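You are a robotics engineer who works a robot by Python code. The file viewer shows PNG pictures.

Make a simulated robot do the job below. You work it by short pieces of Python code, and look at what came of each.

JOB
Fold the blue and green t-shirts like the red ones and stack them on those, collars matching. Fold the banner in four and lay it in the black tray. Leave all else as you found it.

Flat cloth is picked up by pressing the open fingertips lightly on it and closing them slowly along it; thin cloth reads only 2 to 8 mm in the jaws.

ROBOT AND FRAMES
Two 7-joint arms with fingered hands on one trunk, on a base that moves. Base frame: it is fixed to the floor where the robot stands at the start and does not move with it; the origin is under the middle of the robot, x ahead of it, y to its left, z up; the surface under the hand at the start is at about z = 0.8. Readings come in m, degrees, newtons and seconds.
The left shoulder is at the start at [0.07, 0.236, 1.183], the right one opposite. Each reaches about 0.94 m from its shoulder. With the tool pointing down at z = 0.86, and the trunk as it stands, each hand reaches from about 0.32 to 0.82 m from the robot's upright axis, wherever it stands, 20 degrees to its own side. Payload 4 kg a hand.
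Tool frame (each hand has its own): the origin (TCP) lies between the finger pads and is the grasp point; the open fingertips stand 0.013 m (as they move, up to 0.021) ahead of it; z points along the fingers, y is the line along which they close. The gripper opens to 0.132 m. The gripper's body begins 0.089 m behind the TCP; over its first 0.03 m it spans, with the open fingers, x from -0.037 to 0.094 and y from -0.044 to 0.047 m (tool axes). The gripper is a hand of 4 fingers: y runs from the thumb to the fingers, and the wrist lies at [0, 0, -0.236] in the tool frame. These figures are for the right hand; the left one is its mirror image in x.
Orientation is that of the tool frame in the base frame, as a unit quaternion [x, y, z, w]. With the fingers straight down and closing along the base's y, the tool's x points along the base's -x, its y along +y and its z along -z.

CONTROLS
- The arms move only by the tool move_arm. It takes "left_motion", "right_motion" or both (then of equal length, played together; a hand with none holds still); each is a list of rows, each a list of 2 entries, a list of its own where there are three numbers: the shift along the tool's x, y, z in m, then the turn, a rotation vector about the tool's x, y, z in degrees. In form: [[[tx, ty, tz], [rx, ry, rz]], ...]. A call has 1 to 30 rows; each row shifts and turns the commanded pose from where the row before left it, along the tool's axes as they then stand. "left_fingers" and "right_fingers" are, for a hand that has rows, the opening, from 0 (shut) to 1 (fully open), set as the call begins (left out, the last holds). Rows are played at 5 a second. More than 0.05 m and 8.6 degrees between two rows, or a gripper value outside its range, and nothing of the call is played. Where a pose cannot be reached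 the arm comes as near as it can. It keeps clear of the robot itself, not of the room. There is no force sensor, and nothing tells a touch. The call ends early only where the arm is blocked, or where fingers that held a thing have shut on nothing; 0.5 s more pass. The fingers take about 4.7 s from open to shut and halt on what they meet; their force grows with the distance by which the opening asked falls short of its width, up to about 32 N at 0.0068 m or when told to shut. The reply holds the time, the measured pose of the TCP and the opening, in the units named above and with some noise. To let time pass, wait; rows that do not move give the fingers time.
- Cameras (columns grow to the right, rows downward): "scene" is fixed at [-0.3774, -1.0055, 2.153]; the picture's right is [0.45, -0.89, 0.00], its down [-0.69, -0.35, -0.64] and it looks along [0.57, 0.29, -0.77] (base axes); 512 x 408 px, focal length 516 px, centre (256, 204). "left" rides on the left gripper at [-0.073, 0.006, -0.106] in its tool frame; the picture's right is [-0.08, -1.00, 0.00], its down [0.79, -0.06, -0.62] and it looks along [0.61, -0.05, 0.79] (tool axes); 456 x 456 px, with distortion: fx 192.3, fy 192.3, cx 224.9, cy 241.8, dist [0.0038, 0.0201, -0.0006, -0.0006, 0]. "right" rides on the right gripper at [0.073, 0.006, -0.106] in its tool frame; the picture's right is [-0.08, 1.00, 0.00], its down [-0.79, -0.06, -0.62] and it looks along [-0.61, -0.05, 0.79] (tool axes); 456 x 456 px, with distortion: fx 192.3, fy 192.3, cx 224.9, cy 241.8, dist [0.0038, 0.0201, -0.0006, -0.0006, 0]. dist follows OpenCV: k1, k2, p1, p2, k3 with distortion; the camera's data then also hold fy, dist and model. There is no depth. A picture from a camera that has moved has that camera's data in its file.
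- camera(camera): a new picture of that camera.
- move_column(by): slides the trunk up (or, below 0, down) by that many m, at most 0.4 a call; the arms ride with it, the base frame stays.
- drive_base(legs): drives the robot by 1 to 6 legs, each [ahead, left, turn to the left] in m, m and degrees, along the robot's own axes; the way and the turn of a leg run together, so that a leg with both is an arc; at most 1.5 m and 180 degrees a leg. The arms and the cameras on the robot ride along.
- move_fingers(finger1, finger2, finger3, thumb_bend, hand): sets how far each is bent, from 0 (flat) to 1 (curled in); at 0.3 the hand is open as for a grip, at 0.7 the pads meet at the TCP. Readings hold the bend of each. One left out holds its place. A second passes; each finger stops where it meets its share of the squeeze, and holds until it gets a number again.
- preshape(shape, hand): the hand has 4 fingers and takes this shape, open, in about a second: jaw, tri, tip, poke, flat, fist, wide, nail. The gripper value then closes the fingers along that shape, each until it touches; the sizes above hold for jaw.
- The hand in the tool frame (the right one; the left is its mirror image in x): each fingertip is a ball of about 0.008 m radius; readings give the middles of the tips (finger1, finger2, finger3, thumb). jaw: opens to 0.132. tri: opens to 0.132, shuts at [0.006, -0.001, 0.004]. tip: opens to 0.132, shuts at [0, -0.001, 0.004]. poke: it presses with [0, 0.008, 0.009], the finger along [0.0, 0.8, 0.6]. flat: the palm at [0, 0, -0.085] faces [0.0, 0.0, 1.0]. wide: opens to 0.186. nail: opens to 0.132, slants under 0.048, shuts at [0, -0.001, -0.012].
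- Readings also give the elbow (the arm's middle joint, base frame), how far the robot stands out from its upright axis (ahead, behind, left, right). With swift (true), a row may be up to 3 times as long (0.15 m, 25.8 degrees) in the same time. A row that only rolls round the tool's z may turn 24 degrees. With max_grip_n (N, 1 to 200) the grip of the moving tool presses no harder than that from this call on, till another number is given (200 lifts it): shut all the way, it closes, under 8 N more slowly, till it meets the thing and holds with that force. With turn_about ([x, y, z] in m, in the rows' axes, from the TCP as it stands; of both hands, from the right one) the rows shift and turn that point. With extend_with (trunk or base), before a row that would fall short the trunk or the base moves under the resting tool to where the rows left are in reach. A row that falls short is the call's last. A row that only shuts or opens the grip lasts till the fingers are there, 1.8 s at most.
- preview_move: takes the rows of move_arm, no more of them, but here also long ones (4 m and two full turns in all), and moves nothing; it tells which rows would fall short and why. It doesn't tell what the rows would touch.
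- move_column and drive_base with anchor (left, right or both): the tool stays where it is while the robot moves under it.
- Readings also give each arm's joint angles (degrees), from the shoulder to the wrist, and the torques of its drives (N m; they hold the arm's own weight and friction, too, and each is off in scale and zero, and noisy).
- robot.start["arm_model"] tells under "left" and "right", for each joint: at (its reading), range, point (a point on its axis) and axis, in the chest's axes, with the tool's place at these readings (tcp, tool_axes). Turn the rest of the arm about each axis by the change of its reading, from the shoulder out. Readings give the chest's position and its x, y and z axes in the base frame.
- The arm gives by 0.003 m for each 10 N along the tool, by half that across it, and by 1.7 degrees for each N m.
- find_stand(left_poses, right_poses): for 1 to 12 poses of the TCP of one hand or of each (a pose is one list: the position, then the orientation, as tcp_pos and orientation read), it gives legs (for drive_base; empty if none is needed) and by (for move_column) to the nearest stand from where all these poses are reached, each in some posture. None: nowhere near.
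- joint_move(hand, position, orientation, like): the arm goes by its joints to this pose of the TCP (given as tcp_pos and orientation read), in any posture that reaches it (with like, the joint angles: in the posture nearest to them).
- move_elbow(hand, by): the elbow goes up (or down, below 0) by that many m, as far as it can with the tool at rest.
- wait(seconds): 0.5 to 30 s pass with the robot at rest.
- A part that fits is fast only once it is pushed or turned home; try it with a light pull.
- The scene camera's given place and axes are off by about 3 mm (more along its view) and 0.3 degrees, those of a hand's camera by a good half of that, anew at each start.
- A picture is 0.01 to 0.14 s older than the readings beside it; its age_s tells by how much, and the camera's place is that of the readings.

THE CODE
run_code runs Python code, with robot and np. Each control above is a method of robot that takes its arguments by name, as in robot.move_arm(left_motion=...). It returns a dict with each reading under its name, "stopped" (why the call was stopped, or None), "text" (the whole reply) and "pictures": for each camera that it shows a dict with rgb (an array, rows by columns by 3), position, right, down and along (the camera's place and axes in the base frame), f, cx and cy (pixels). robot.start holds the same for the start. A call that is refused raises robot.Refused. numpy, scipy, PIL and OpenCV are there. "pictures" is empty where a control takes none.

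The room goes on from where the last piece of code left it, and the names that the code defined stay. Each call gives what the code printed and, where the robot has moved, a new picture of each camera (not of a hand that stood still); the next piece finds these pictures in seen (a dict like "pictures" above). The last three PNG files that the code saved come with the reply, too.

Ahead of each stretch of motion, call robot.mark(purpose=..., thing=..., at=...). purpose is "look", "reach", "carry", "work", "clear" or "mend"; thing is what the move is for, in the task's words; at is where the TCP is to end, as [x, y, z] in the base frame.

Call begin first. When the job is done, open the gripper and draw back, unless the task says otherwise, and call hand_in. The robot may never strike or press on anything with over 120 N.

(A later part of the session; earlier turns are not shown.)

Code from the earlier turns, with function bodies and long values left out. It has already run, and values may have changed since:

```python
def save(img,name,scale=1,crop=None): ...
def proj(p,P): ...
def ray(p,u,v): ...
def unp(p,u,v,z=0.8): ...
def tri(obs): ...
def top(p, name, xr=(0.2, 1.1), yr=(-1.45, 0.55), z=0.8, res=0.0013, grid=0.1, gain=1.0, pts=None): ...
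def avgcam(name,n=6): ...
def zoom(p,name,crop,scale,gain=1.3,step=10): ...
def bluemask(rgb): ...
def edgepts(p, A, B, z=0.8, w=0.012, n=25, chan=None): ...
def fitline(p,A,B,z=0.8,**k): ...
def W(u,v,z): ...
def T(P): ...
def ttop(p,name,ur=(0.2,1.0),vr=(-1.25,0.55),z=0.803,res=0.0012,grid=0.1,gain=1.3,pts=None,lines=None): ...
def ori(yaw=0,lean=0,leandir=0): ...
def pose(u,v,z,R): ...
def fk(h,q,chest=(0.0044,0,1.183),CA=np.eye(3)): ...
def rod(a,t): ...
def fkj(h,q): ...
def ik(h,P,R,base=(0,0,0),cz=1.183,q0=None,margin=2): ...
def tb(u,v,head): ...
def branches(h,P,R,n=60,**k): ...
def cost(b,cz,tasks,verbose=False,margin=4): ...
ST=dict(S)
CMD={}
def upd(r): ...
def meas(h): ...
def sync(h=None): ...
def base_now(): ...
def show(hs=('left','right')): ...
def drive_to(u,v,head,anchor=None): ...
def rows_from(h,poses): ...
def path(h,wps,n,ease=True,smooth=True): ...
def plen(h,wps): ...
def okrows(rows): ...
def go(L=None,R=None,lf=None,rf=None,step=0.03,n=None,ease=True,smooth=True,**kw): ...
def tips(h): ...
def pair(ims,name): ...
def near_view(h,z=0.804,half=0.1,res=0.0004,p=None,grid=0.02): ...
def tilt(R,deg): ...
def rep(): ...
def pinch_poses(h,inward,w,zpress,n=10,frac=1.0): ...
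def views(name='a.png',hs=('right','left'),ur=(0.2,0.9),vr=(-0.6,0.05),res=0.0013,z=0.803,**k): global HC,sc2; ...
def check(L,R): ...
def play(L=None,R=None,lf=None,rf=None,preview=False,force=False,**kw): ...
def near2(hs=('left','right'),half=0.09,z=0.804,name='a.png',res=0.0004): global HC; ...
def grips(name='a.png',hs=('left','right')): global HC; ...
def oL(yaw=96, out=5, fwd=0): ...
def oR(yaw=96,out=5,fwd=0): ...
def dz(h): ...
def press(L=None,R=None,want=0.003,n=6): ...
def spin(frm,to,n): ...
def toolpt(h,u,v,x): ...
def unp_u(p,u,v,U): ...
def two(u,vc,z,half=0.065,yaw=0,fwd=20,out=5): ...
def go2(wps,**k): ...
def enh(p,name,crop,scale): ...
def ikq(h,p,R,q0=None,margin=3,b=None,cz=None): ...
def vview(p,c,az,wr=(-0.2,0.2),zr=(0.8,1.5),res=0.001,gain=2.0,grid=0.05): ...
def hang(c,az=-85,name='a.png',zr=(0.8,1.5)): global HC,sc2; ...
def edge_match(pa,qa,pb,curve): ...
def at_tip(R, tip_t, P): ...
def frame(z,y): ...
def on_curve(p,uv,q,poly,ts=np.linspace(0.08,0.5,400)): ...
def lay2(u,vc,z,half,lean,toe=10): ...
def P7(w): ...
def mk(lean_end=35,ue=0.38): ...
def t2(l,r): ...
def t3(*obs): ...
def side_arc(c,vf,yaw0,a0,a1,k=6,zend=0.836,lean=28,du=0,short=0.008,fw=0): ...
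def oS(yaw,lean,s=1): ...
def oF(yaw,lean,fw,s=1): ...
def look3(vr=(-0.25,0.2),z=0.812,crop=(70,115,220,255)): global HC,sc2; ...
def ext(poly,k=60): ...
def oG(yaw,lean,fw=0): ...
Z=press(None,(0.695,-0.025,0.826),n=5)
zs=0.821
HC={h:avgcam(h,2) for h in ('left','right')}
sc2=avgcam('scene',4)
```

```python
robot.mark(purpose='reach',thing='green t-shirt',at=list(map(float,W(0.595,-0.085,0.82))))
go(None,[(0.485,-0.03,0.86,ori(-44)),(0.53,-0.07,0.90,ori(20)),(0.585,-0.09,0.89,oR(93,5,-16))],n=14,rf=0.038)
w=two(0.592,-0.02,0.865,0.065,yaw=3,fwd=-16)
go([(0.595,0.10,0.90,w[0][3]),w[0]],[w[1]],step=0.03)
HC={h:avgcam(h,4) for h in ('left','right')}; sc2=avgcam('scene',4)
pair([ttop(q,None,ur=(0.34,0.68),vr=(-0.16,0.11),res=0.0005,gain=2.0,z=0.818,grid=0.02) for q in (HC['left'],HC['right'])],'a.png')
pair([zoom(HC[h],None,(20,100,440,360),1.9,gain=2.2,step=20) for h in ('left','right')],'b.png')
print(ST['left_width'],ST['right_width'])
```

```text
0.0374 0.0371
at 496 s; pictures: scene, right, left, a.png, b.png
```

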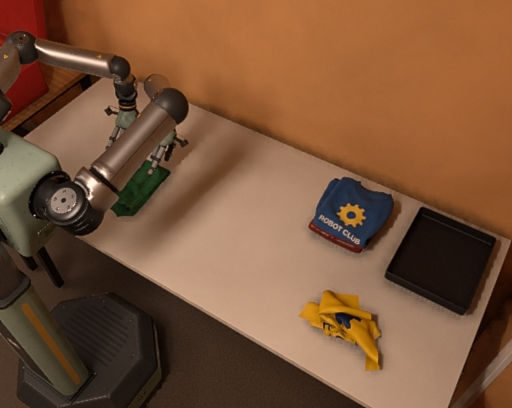

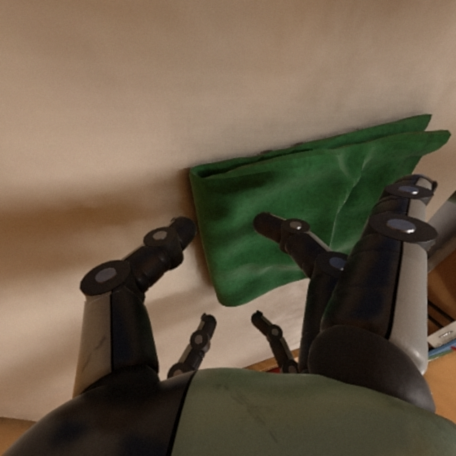

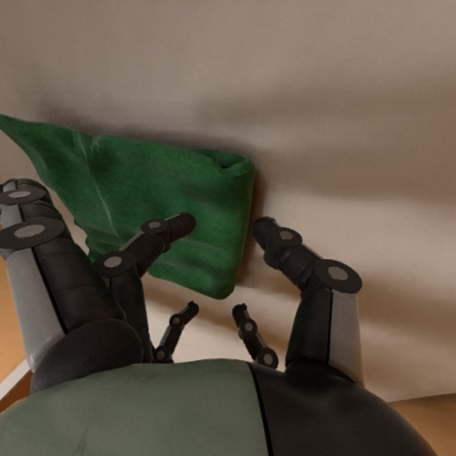

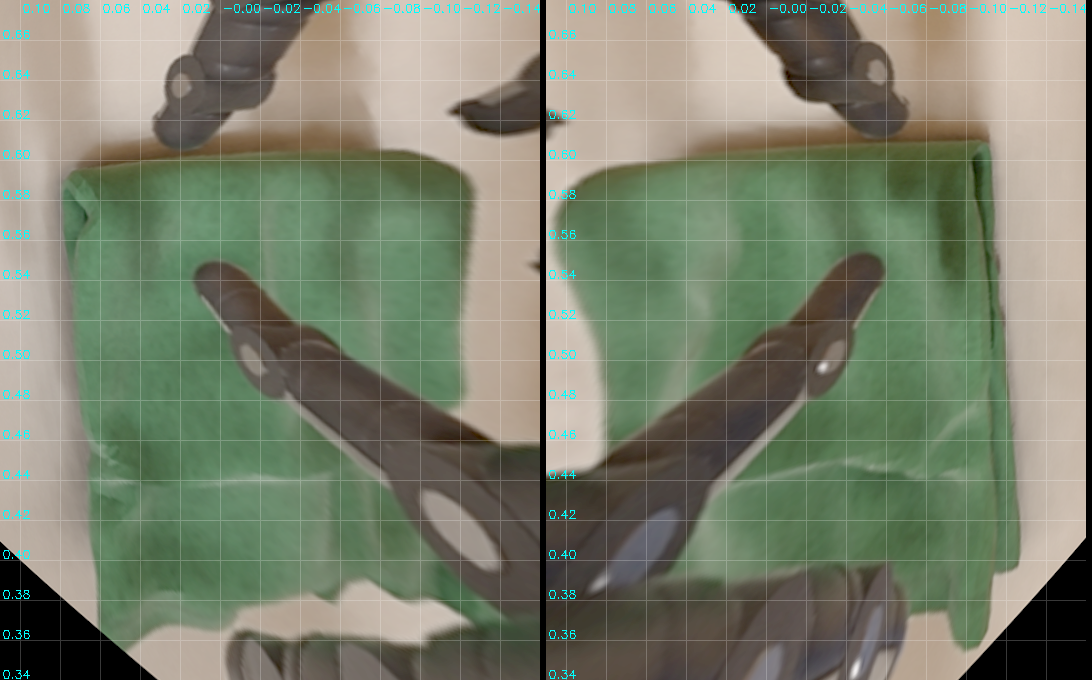

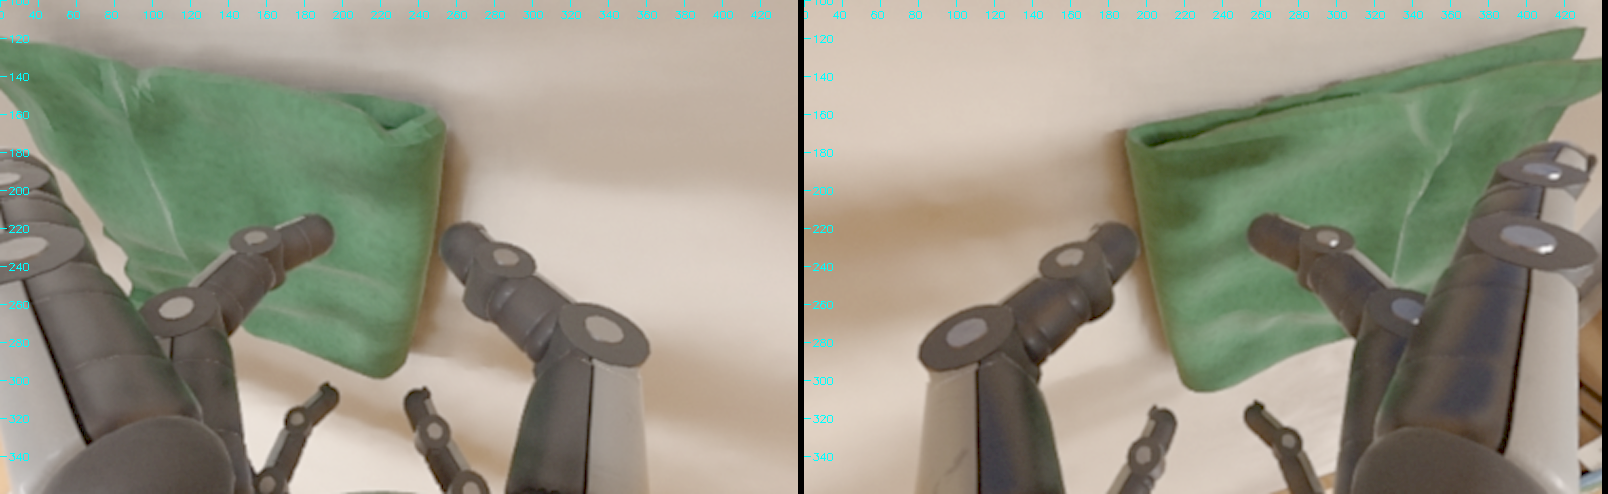

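```python
w=two(0.589,-0.017,0.822,0.066,yaw=4.5,fwd=-16)
Z=press(w[0],w[1],n=4); print(Z); rep()
grips('a.png')
```

```text
left z 0.8220 lag 0.2; right z 0.8220 lag 2.1; 
left z 0.8190 lag 0.5; right z 0.8211 lag 2.8; 
left z 0.8160 lag 2.9; right z 0.8209 lag 2.9; 
{'left': np.float64(0.8159000000000004), 'right': np.float64(0.8208000000000004)}
left dz 3.6 z 0.8160 w 0.0382 tipz [-0.012   0.0045 -0.0115  0.0037] tq [21.85, 2.16, 7.57, -1.21, 0.02, -0.11, 0.13]
right dz 2.8 z 0.8209 w 0.0371 tipz [-0.0088  0.0047 -0.01    0.0037] tq [19.97, 0.37, 3.97, -2.27, 0.01, 0.11, -0.06]
at 499 s; pictures: scene, right, left, a.png
```

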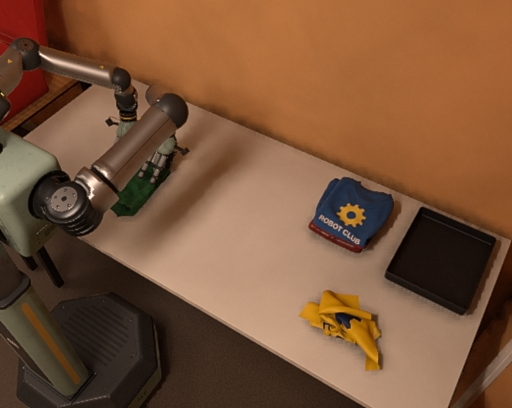

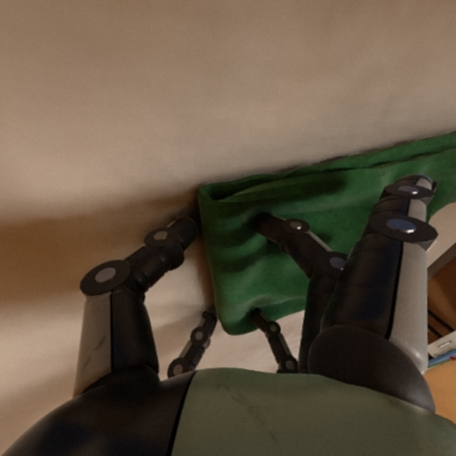

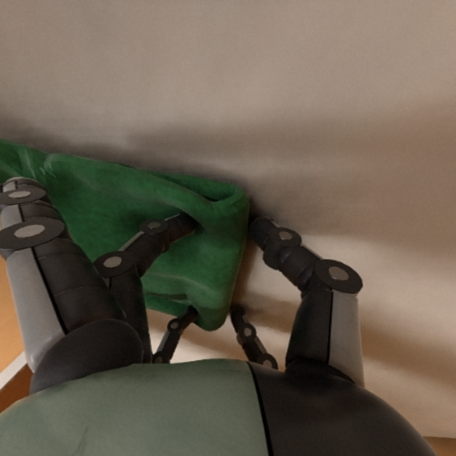

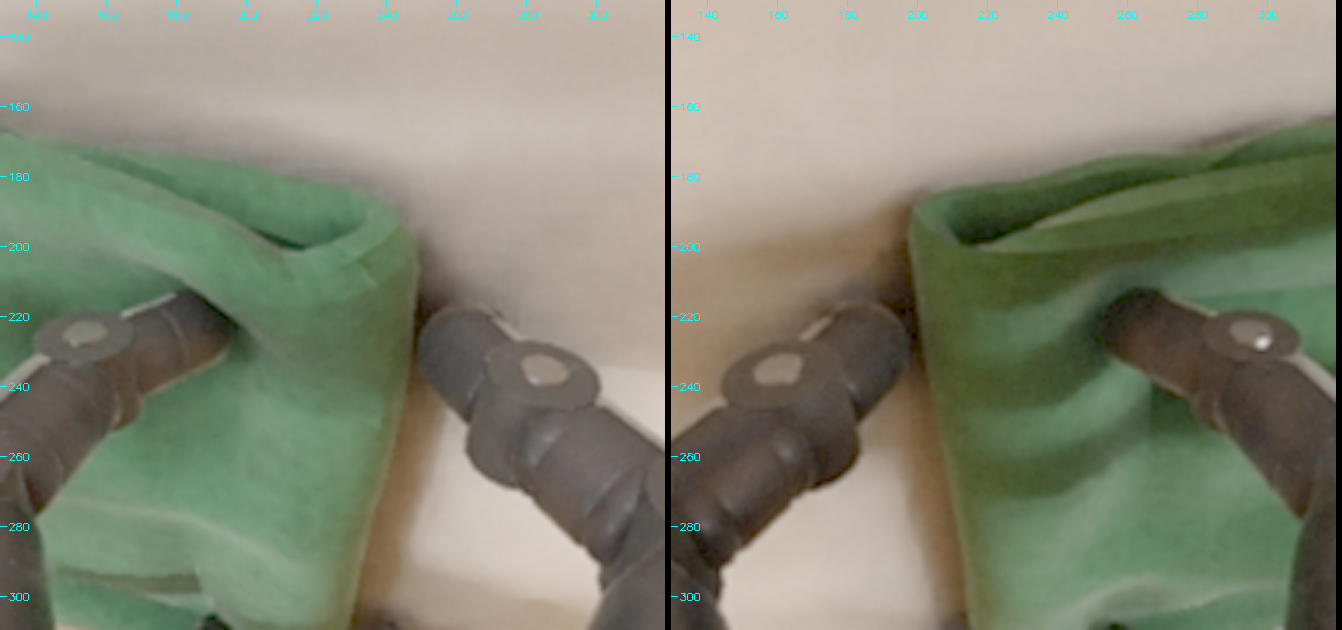

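```python
robot.mark(purpose='carry',thing='green t-shirt',at=list(map(float,W(0.663,-0.80,0.885))))
PL=pinch_poses('left',(-0.997,-0.078),0.035,0.8165,n=10,frac=0.9); PR=pinch_poses('right',(-0.997,-0.078),0.035,0.820,n=10,frac=0.9)
play(PL,PR,lf=0,rf=0,max_grip_n=14)
go2([two(0.572,-0.018,0.845,0.066,yaw=4.5,fwd=-12),two(0.555,-0.019,0.90,0.066,yaw=4,fwd=-4)],n=5)
print(ST['left_width'],ST['right_width'])
HC={h:avgcam(h,2) for h in ('left','right')}
pair([zoom(HC[h],None,(20,100,440,400),1.9,gain=2.2,step=20) for h in ('left','right')],'b.png')
```

```text
0.0014 0.0022
at 503 s; pictures: scene, right, left, b.png
```

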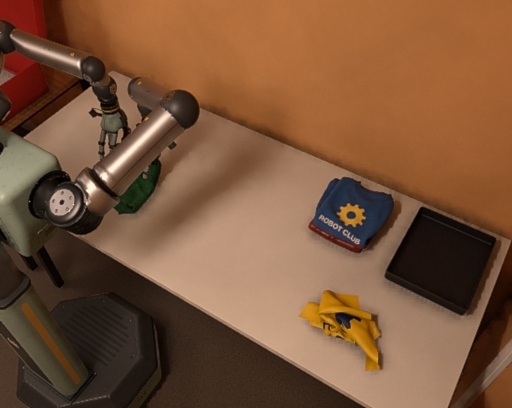

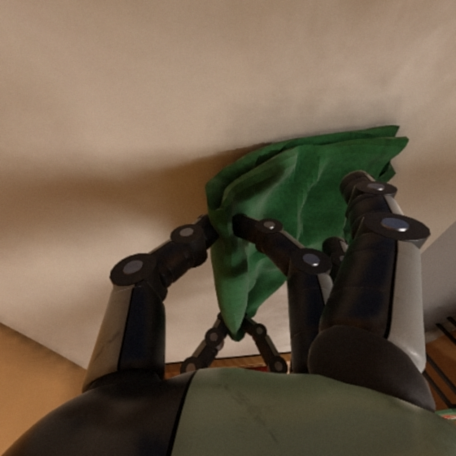

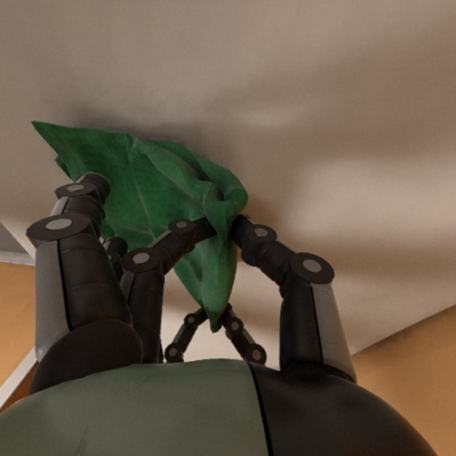

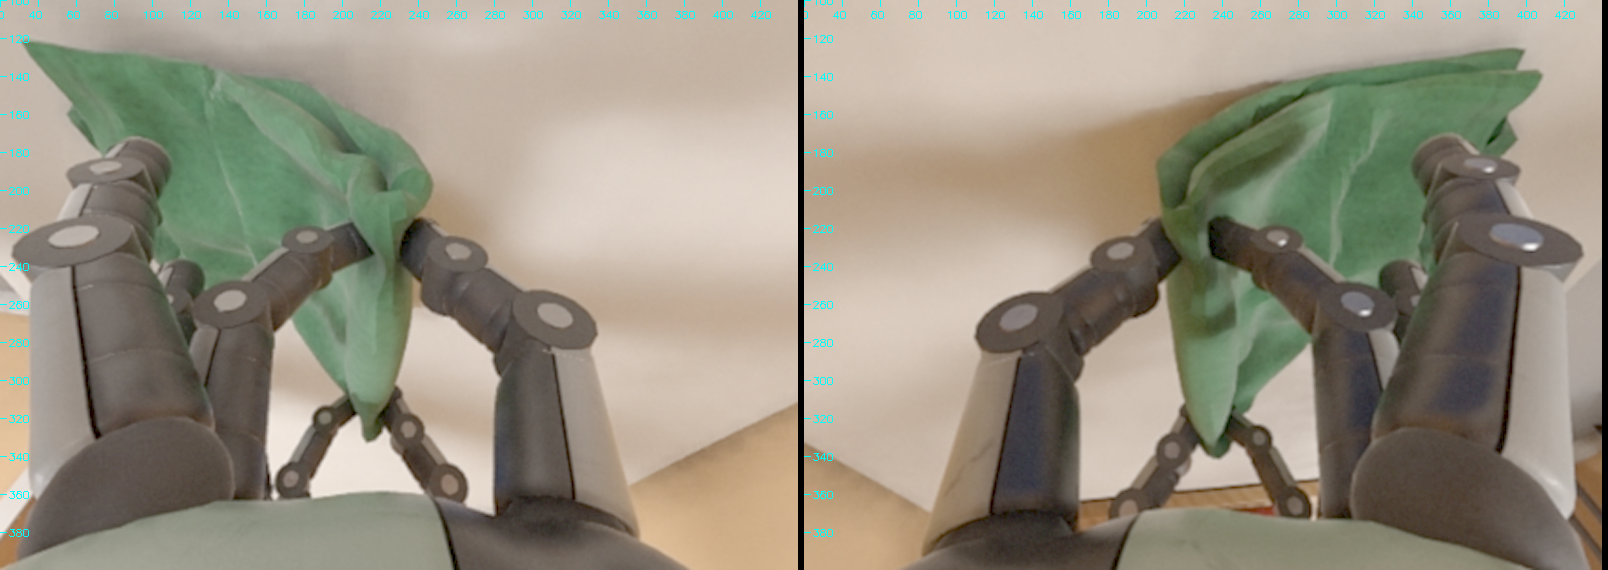

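```python
print(T(CMD['left'][0]),T(CMD['right'][0]),T(meas('left')[0]),T(meas('right')[0]))
go2([two(0.525,-0.02,0.97,0.066,yaw=3,fwd=4),two(0.505,-0.02,1.05,0.066,yaw=2,fwd=12),two(0.52,-0.02,1.14,0.066,yaw=0,fwd=22)],step=0.025)
print(ST['left_width'],ST['right_width'])
HC={h:avgcam(h,2) for h in ('left','right')}; sc2=avgcam('scene',4)
pair([zoom(HC[h],None,(20,100,440,400),1.9,gain=2.2,step=20) for h in ('left','right')],'b.png')
zoom(sc2,'a.png',(60,60,220,220),5,gain=2.0,step=20)
```

```text
[0.55039607 0.04683923 0.9       ] [ 0.55960393 -0.08483923  0.9       ] [0.55077487 0.04728312 0.9       ] [ 0.56060333 -0.08456198  0.8997    ]
0.0011 0.0025
at 507 s; pictures: scene, right, left, b.png, a.png
```

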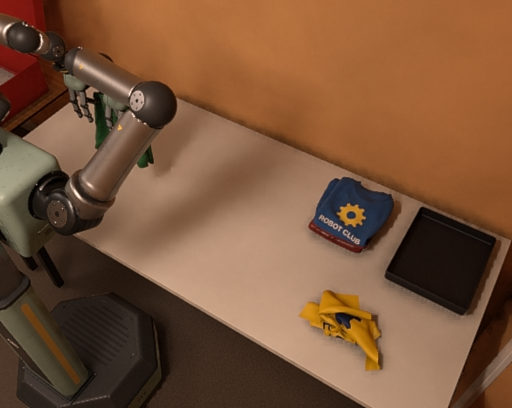

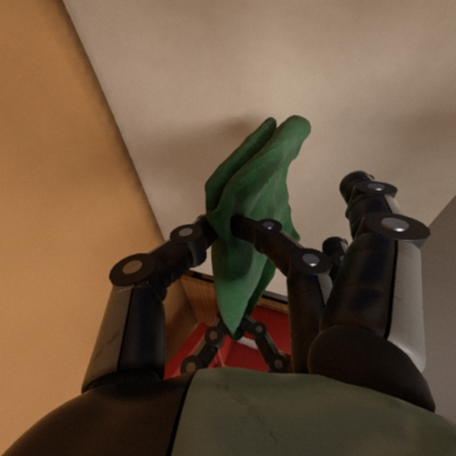

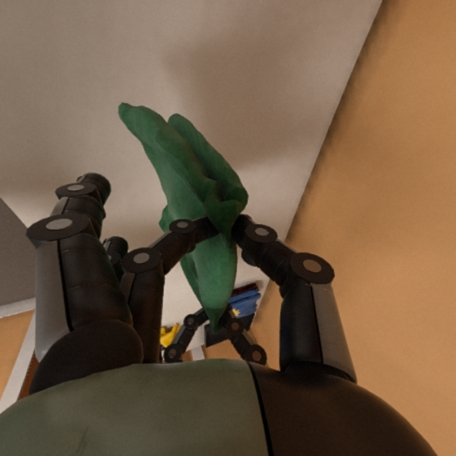

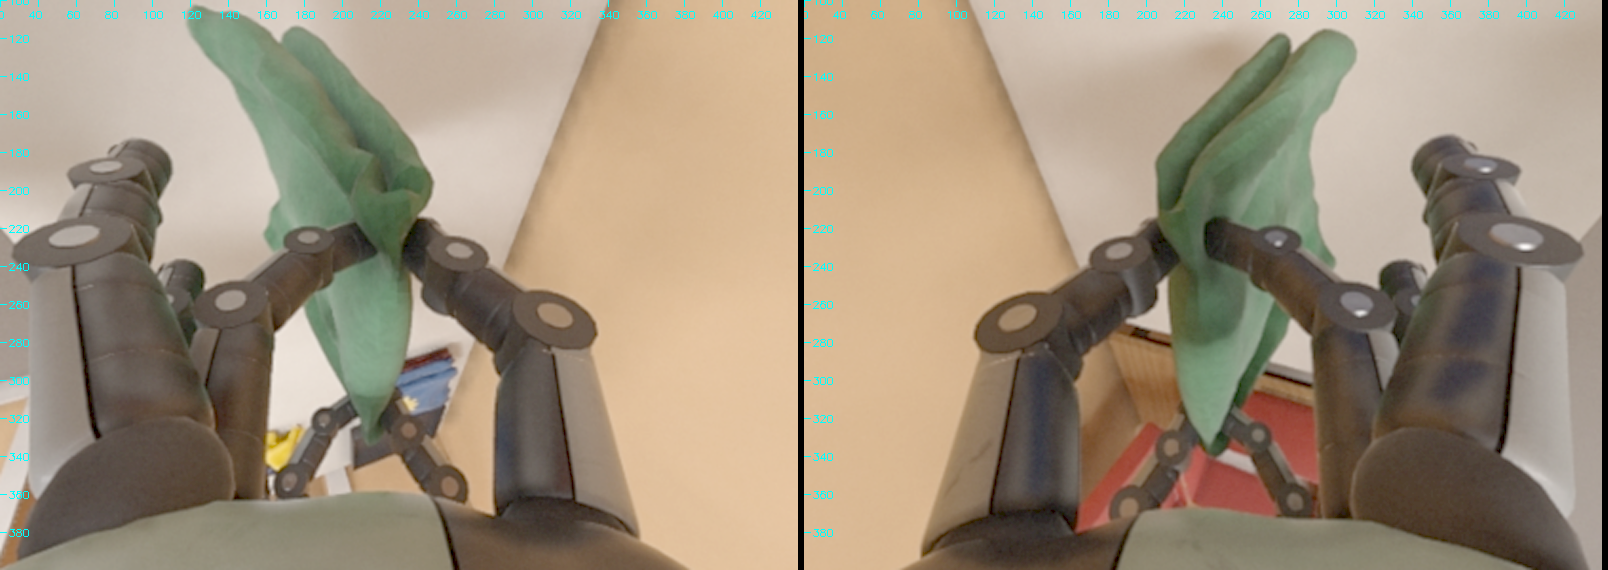

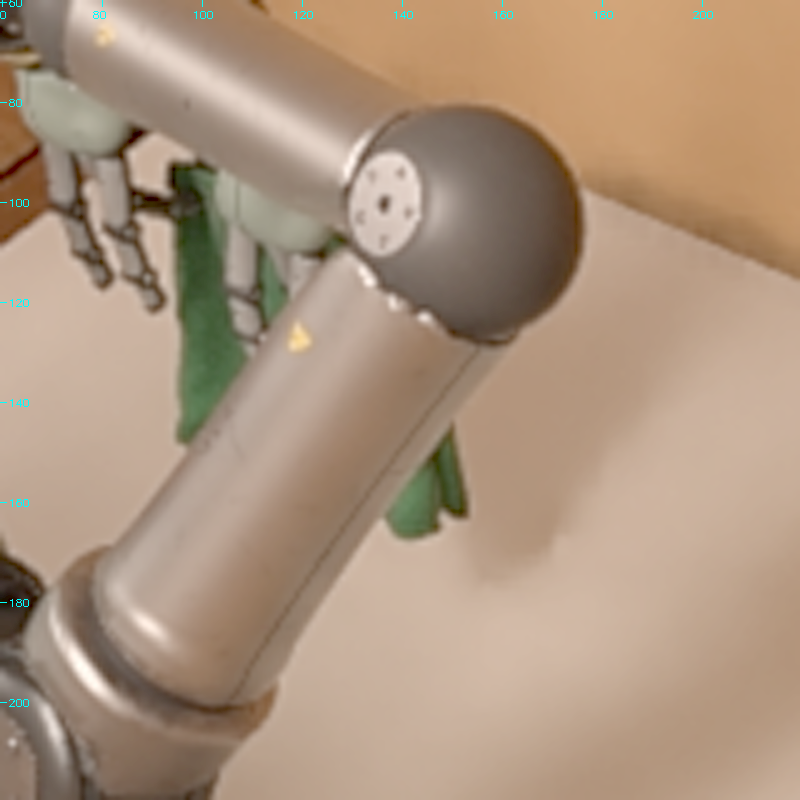

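```python
r=drive_to(0.135,-0.75,0); print(r['text'][:200])
print(T([*base_now()[:2],0]),base_now(),T(CMD['left'][0]),T(CMD['right'][0]))
HC={h:avgcam(h,3) for h in ('left','right')}; sc2=avgcam('scene',6)
pair([zoom(HC[h],None,(20,40,440,400),1.9,gain=2.0,step=20) for h in ('left','right')],'b.png')
zoom(sc2,'a.png',(220,120,420,320),4.5,gain=1.8,step=20)
```

```text
clock: 511.2
left_tcp_pos: [0.5312, -0.7261, 1.14]
left_orientation: [-0.66, 0.725, -0.17, 0.098]
left_width: 0.0011
left_shape: tip
left_bend: [0.26, 0.7, 0.26, 0.7]
left_fingertips: [[-0.0229, 0.077
[ 0.13875402 -0.73691096  0.        ] (0.074, -0.7462, -4.5) [ 0.59246241 -0.67703984  1.14      ] [ 0.59346334 -0.80895458  1.1401    ]
at 512 s; pictures: scene, right, left, b.png, a.png
```

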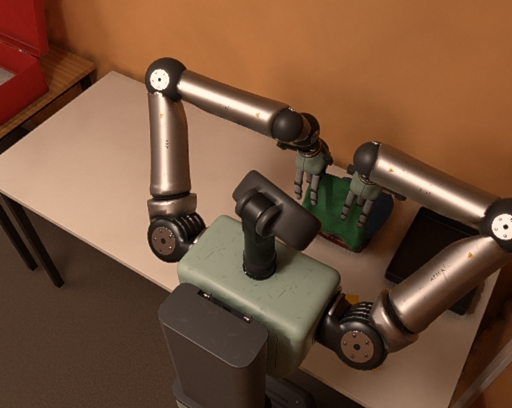

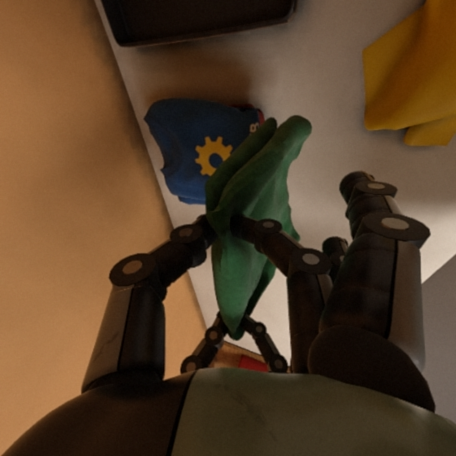

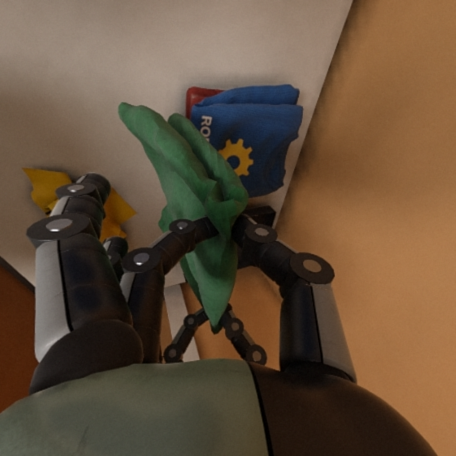

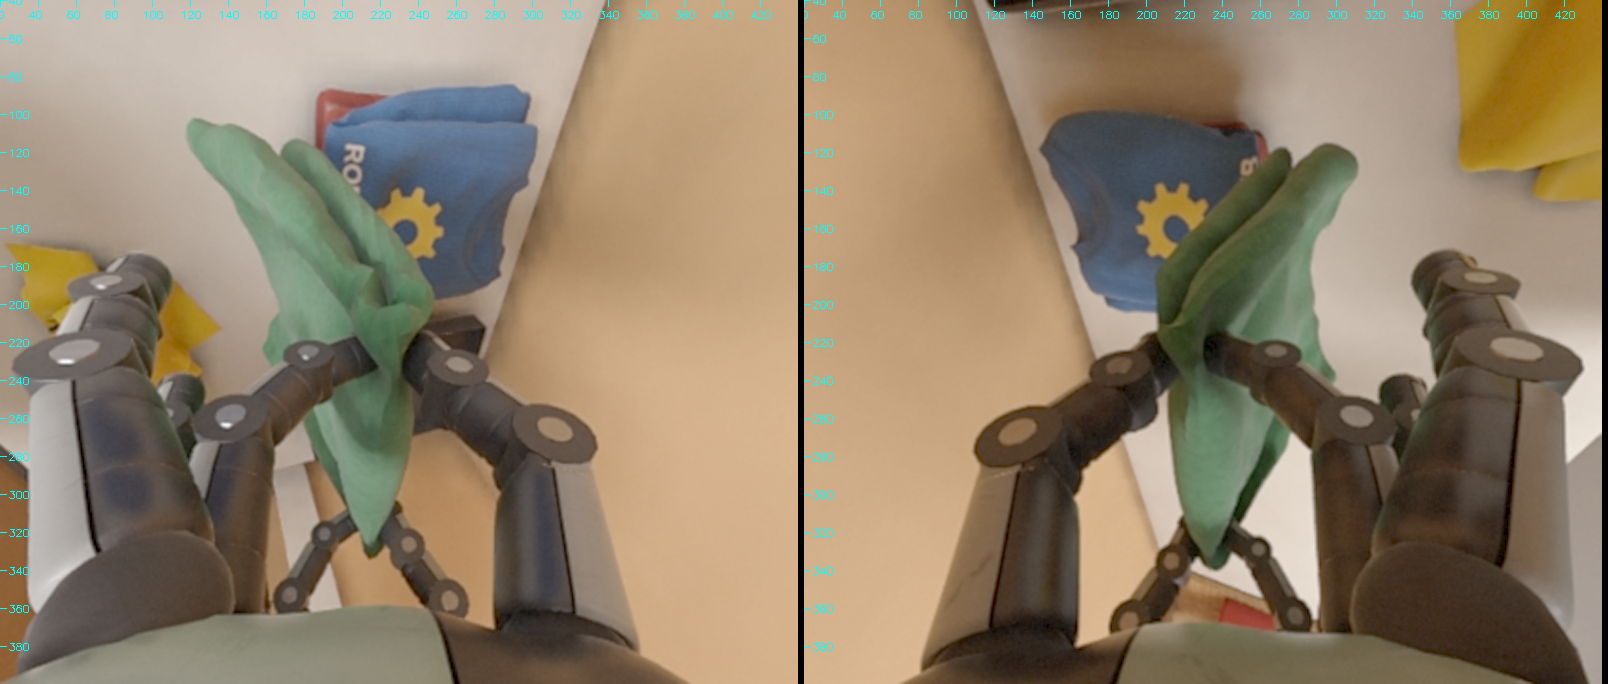

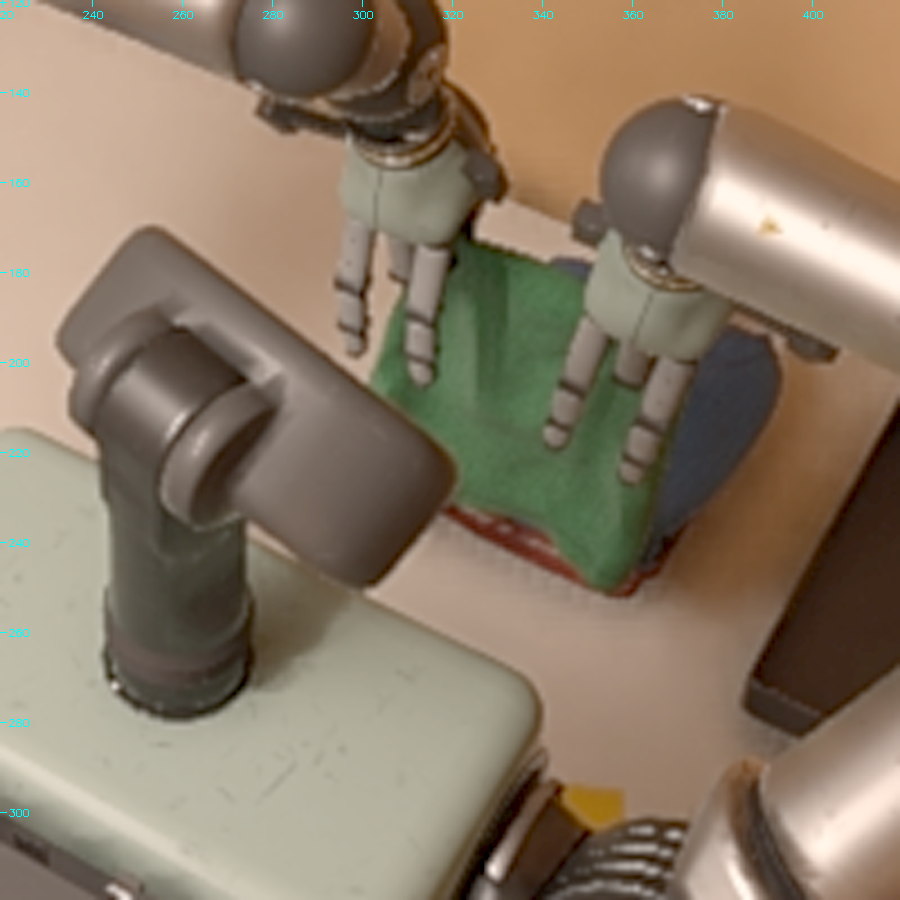

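```python
zoom(HC['left'],'a.png',(110,75,320,245),5,gain=2.0,step=10)
zoom(HC['right'],'b.png',(130,90,330,255),5,gain=2.2,step=10)
```

```text
at 512 s; pictures: a.png, b.png
```

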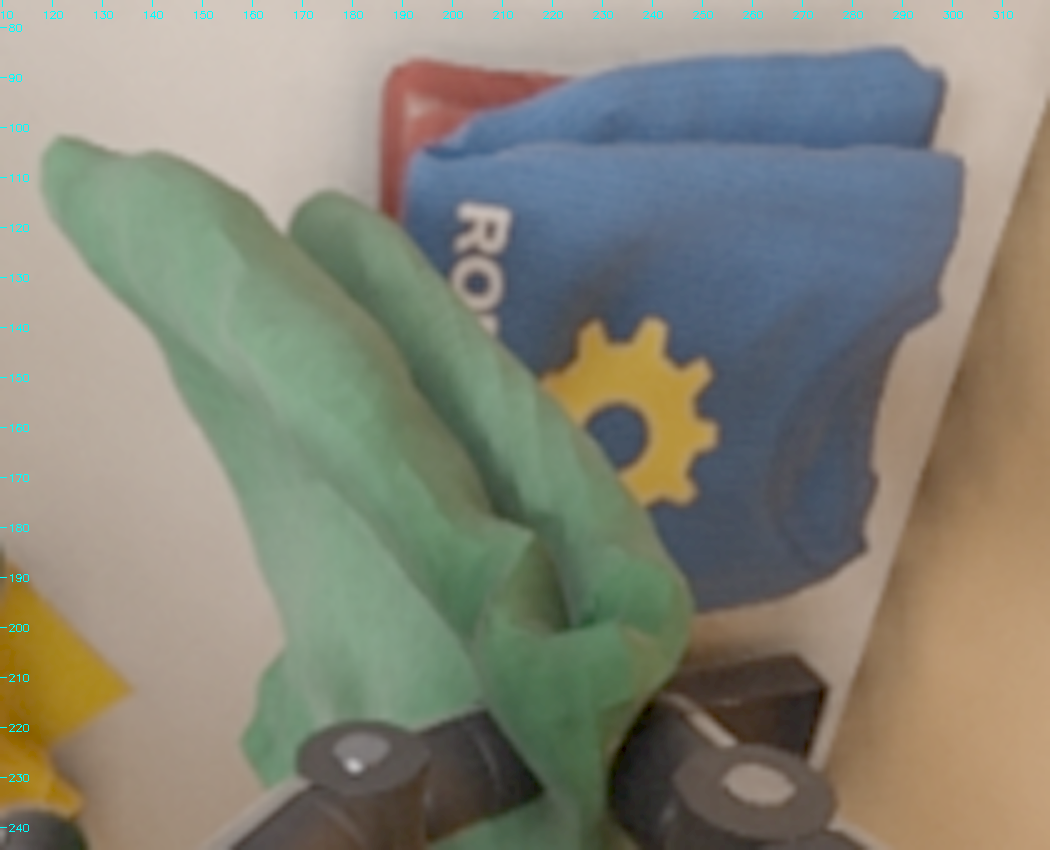

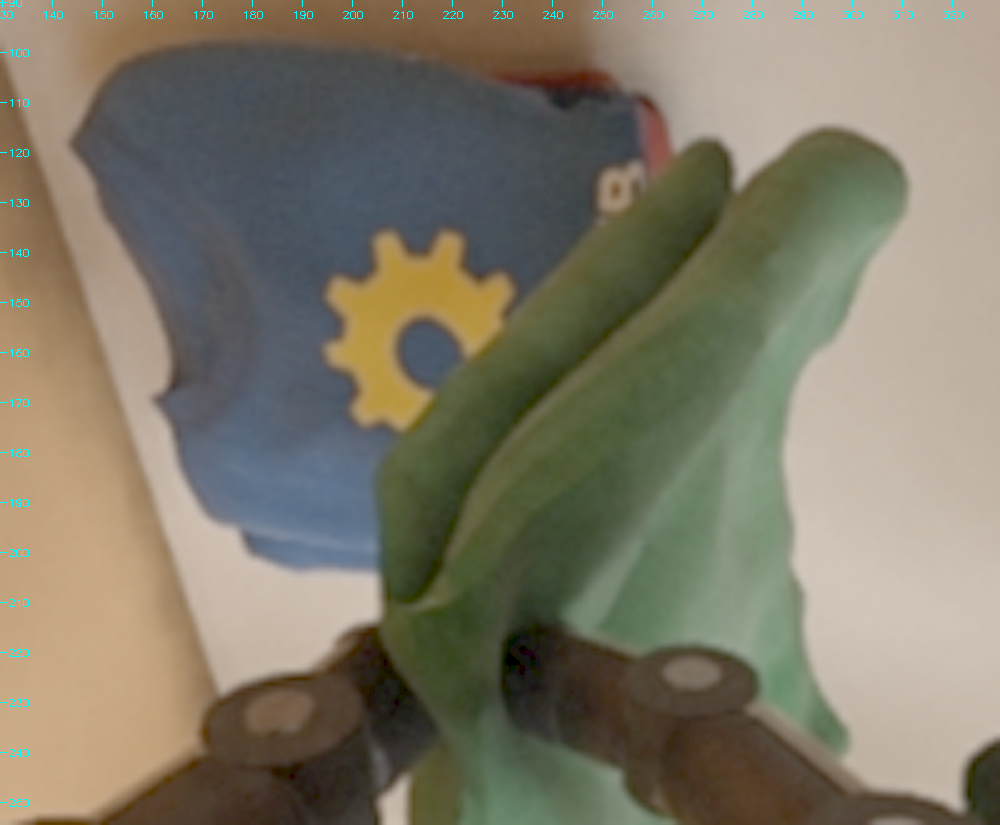

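```python
print('gear');t2((233,161.5),(214.5,160))
print('collarL');t2((298,136),(160,169.5))
print('collarR');t2((283,184),(144,118))
print('hem left');t2((120,104),(299,238))
print('hem right');t2((159,223),(303,120))
print('far left blue');t2((302,107),(173,193))
for z in (0.83,0.85): print(z,[T(unp(HC['left'],*p,z)).round(3) for p in [(187,88),(191,106),(290,84)]],[T(unp(HC['right'],*p,z)).round(3) for p in [(251,104),(258,108),(180,98)]])
for z in (0.9,0.92): print(z,T(unp(HC['left'],174,114,z)).round(3),T(unp(HC['right'],272,118,z)).round(3))
```

```text
gear
[ 0.729 -0.745  0.865] [array([1. , 0.1]), array([ 1.1, -0.1])]
collarL
[ 0.891 -0.704  0.85 ] [array([1.1, 0.2]), array([ 1. , -0.2])]
collarR
[ 0.885 -0.815  0.857] [array([0.8, 0.2]), array([ 1.1, -0.2])]
hem left
[ 0.539 -0.643  0.938] [array([-1.9, -0. ]), array([-1.1, -0.2])]
hem right
[ 0.564 -0.828  0.922] [array([ 2.9, -0.3]), array([4.3, 0.1])]
far left blue
[ 0.863 -0.649  0.863] [array([-0.,  0.]), array([ 0., -0.])]
0.83 [array([ 0.645, -0.635,  0.83 ]), array([ 0.65 , -0.658,  0.83 ]), array([ 0.846, -0.619,  0.83 ])] [array([ 0.666, -0.832,  0.83 ]), array([ 0.653, -0.826,  0.83 ]), array([ 0.808, -0.843,  0.83 ])]
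0.85 [array([ 0.64 , -0.633,  0.85 ]), array([ 0.645, -0.655,  0.85 ]), array([ 0.831, -0.618,  0.85 ])] [array([ 0.66 , -0.835,  0.85 ]), array([ 0.648, -0.83 ,  0.85 ]), array([ 0.796, -0.846,  0.85 ])]
0.9 [ 0.607 -0.658  0.9  ] [ 0.614 -0.826  0.9  ]
0.92 [ 0.604 -0.654  0.92 ] [ 0.61 -0.83  0.92]
at 512 s; pictures: none, as the robot has not moved
```

```python
go2([two(0.75,-0.738,1.14,0.066,fwd=35),two(0.87,-0.736,1.125,0.066,fwd=48),two(0.905,-0.736,1.098,0.066,fwd=50)],step=0.022)
HC={h:avgcam(h,3) for h in ('left','right')}; sc2=avgcam('scene',6)
pair([zoom(HC[h],None,(20,40,440,400),1.9,gain=2.0,step=20) for h in ('left','right')],'b.png')
zoom(sc2,'a.png',(260,60,440,280),4.5,gain=1.8,step=20)
```

```text
at 517 s; pictures: scene, right, left, b.png, a.png
```

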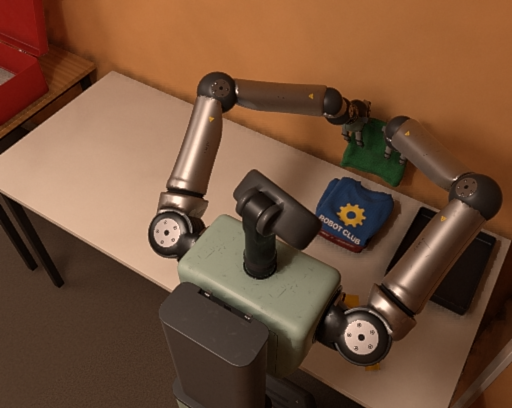

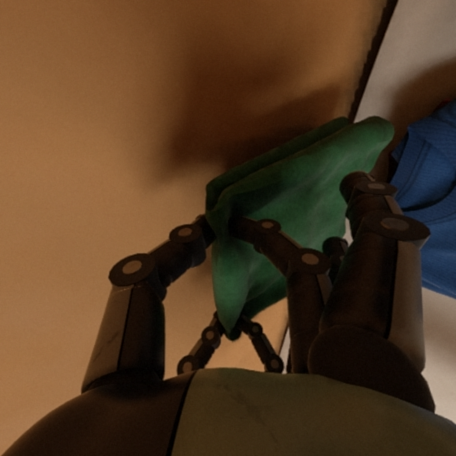

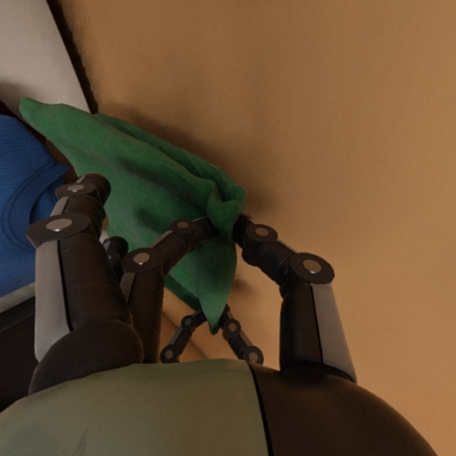

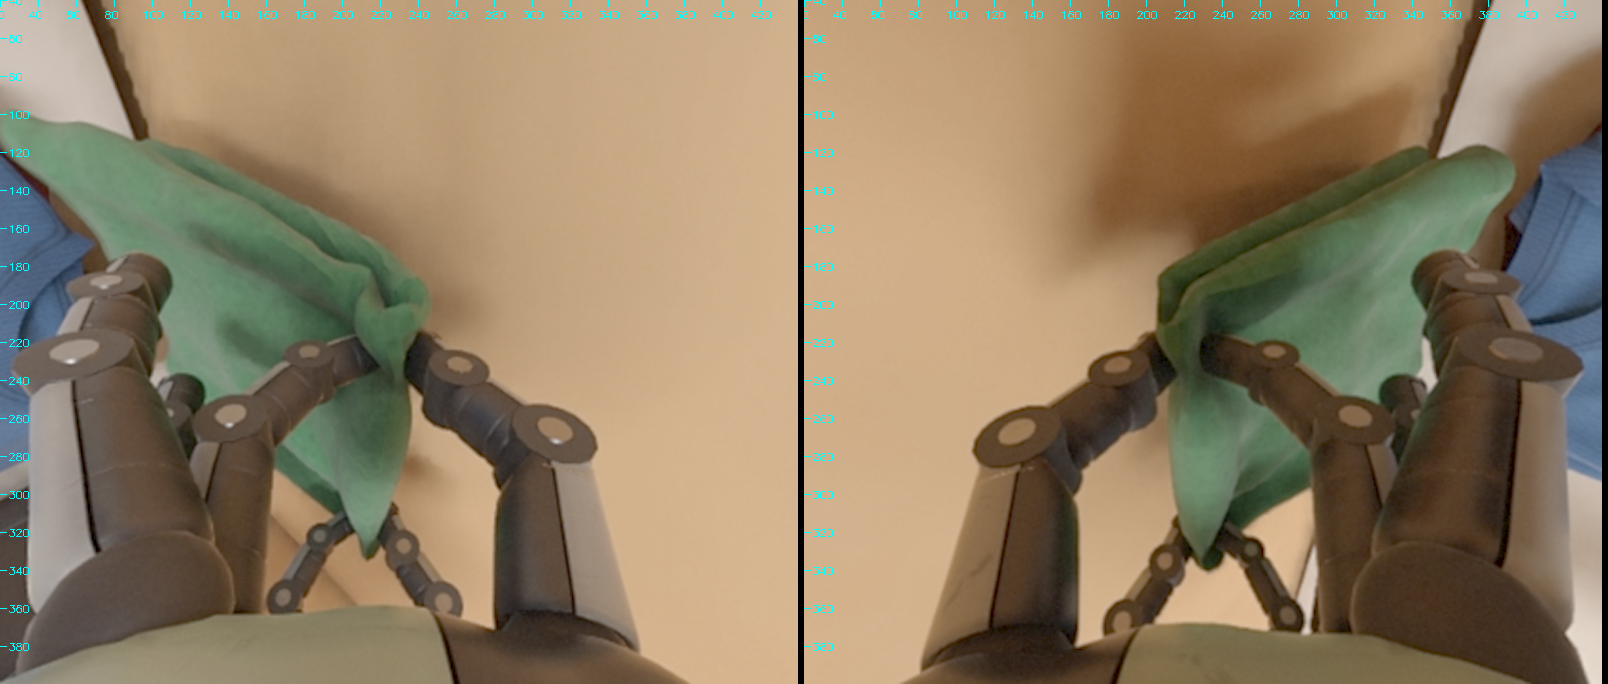

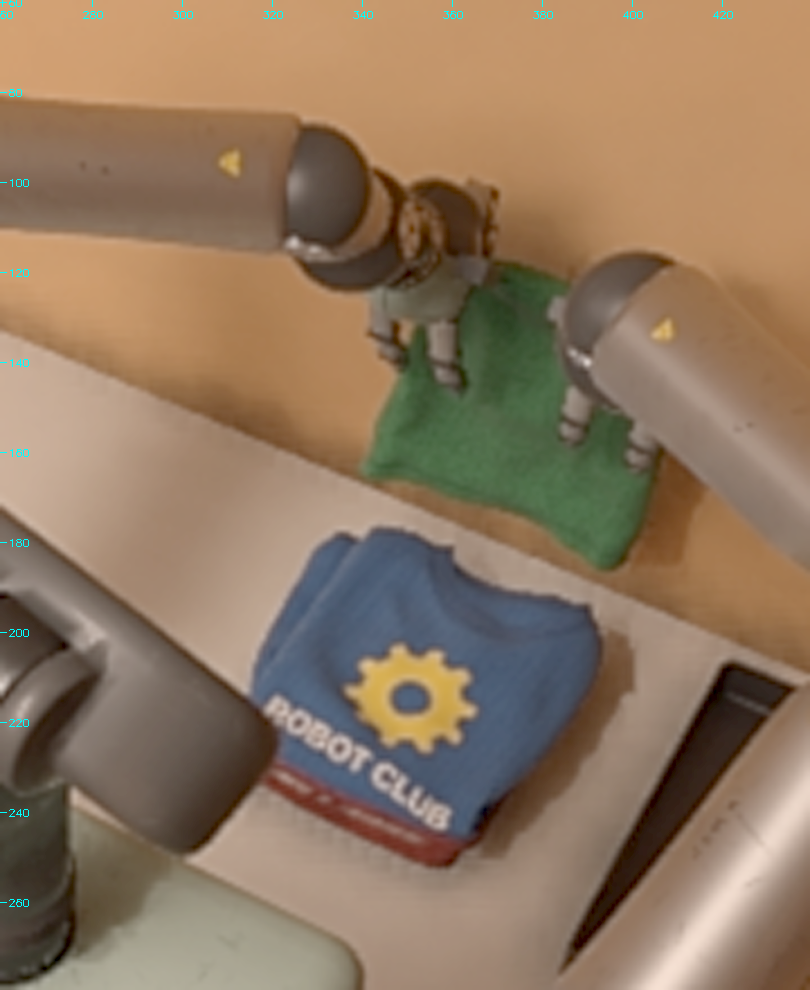

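```python
t3((sc2,340.5,164),(HC['left'],21,102))
t3((sc2,395,185.5),(HC['right'],388,122))
t3((sc2,374,173),(HC['left'],85,178),(HC['right'],365,185))
print([T(unp(sc2,374,173,z)).round(3) for z in (0.87,0.89,0.91)])
```

```text
[ 0.872 -0.634  0.912] [array([-1.7,  0.2]), array([10. ,  7.9])]
[ 0.891 -0.828  0.904] [array([-0.1, -0.1]), array([ 0.2, -0.3])]
[ 0.907 -0.736  0.866] [array([-5.1,  5.8]), array([13.5, 12.1]), array([-13.9,   5.6])]
[array([ 0.938, -0.741,  0.87 ]), array([ 0.919, -0.745,  0.89 ]), array([ 0.899, -0.75 ,  0.91 ])]
at 517 s; pictures: none, as the robot has not moved
```

```python
go2([two(0.885,-0.736,1.062,0.066,fwd=50),two(0.845,-0.737,1.046,0.066,fwd=50),two(0.805,-0.737,1.028,0.066,fwd=48),two(0.762,-0.738,1.0,0.066,fwd=45),two(0.715,-0.738,0.955,0.066,fwd=42),two(0.688,-0.738,0.918,0.066,fwd=38)],step=0.016)
HC={h:avgcam(h,3) for h in ('left','right')}; sc2=avgcam('scene',6)
pair([zoom(HC[h],None,(20,40,440,400),1.9,gain=2.0,step=20) for h in ('left','right')],'b.png')
zoom(sc2,'a.png',(280,130,440,280),5.5,gain=1.8,step=20)
```

```text
at 524 s; pictures: scene, right, left, b.png, a.png
```

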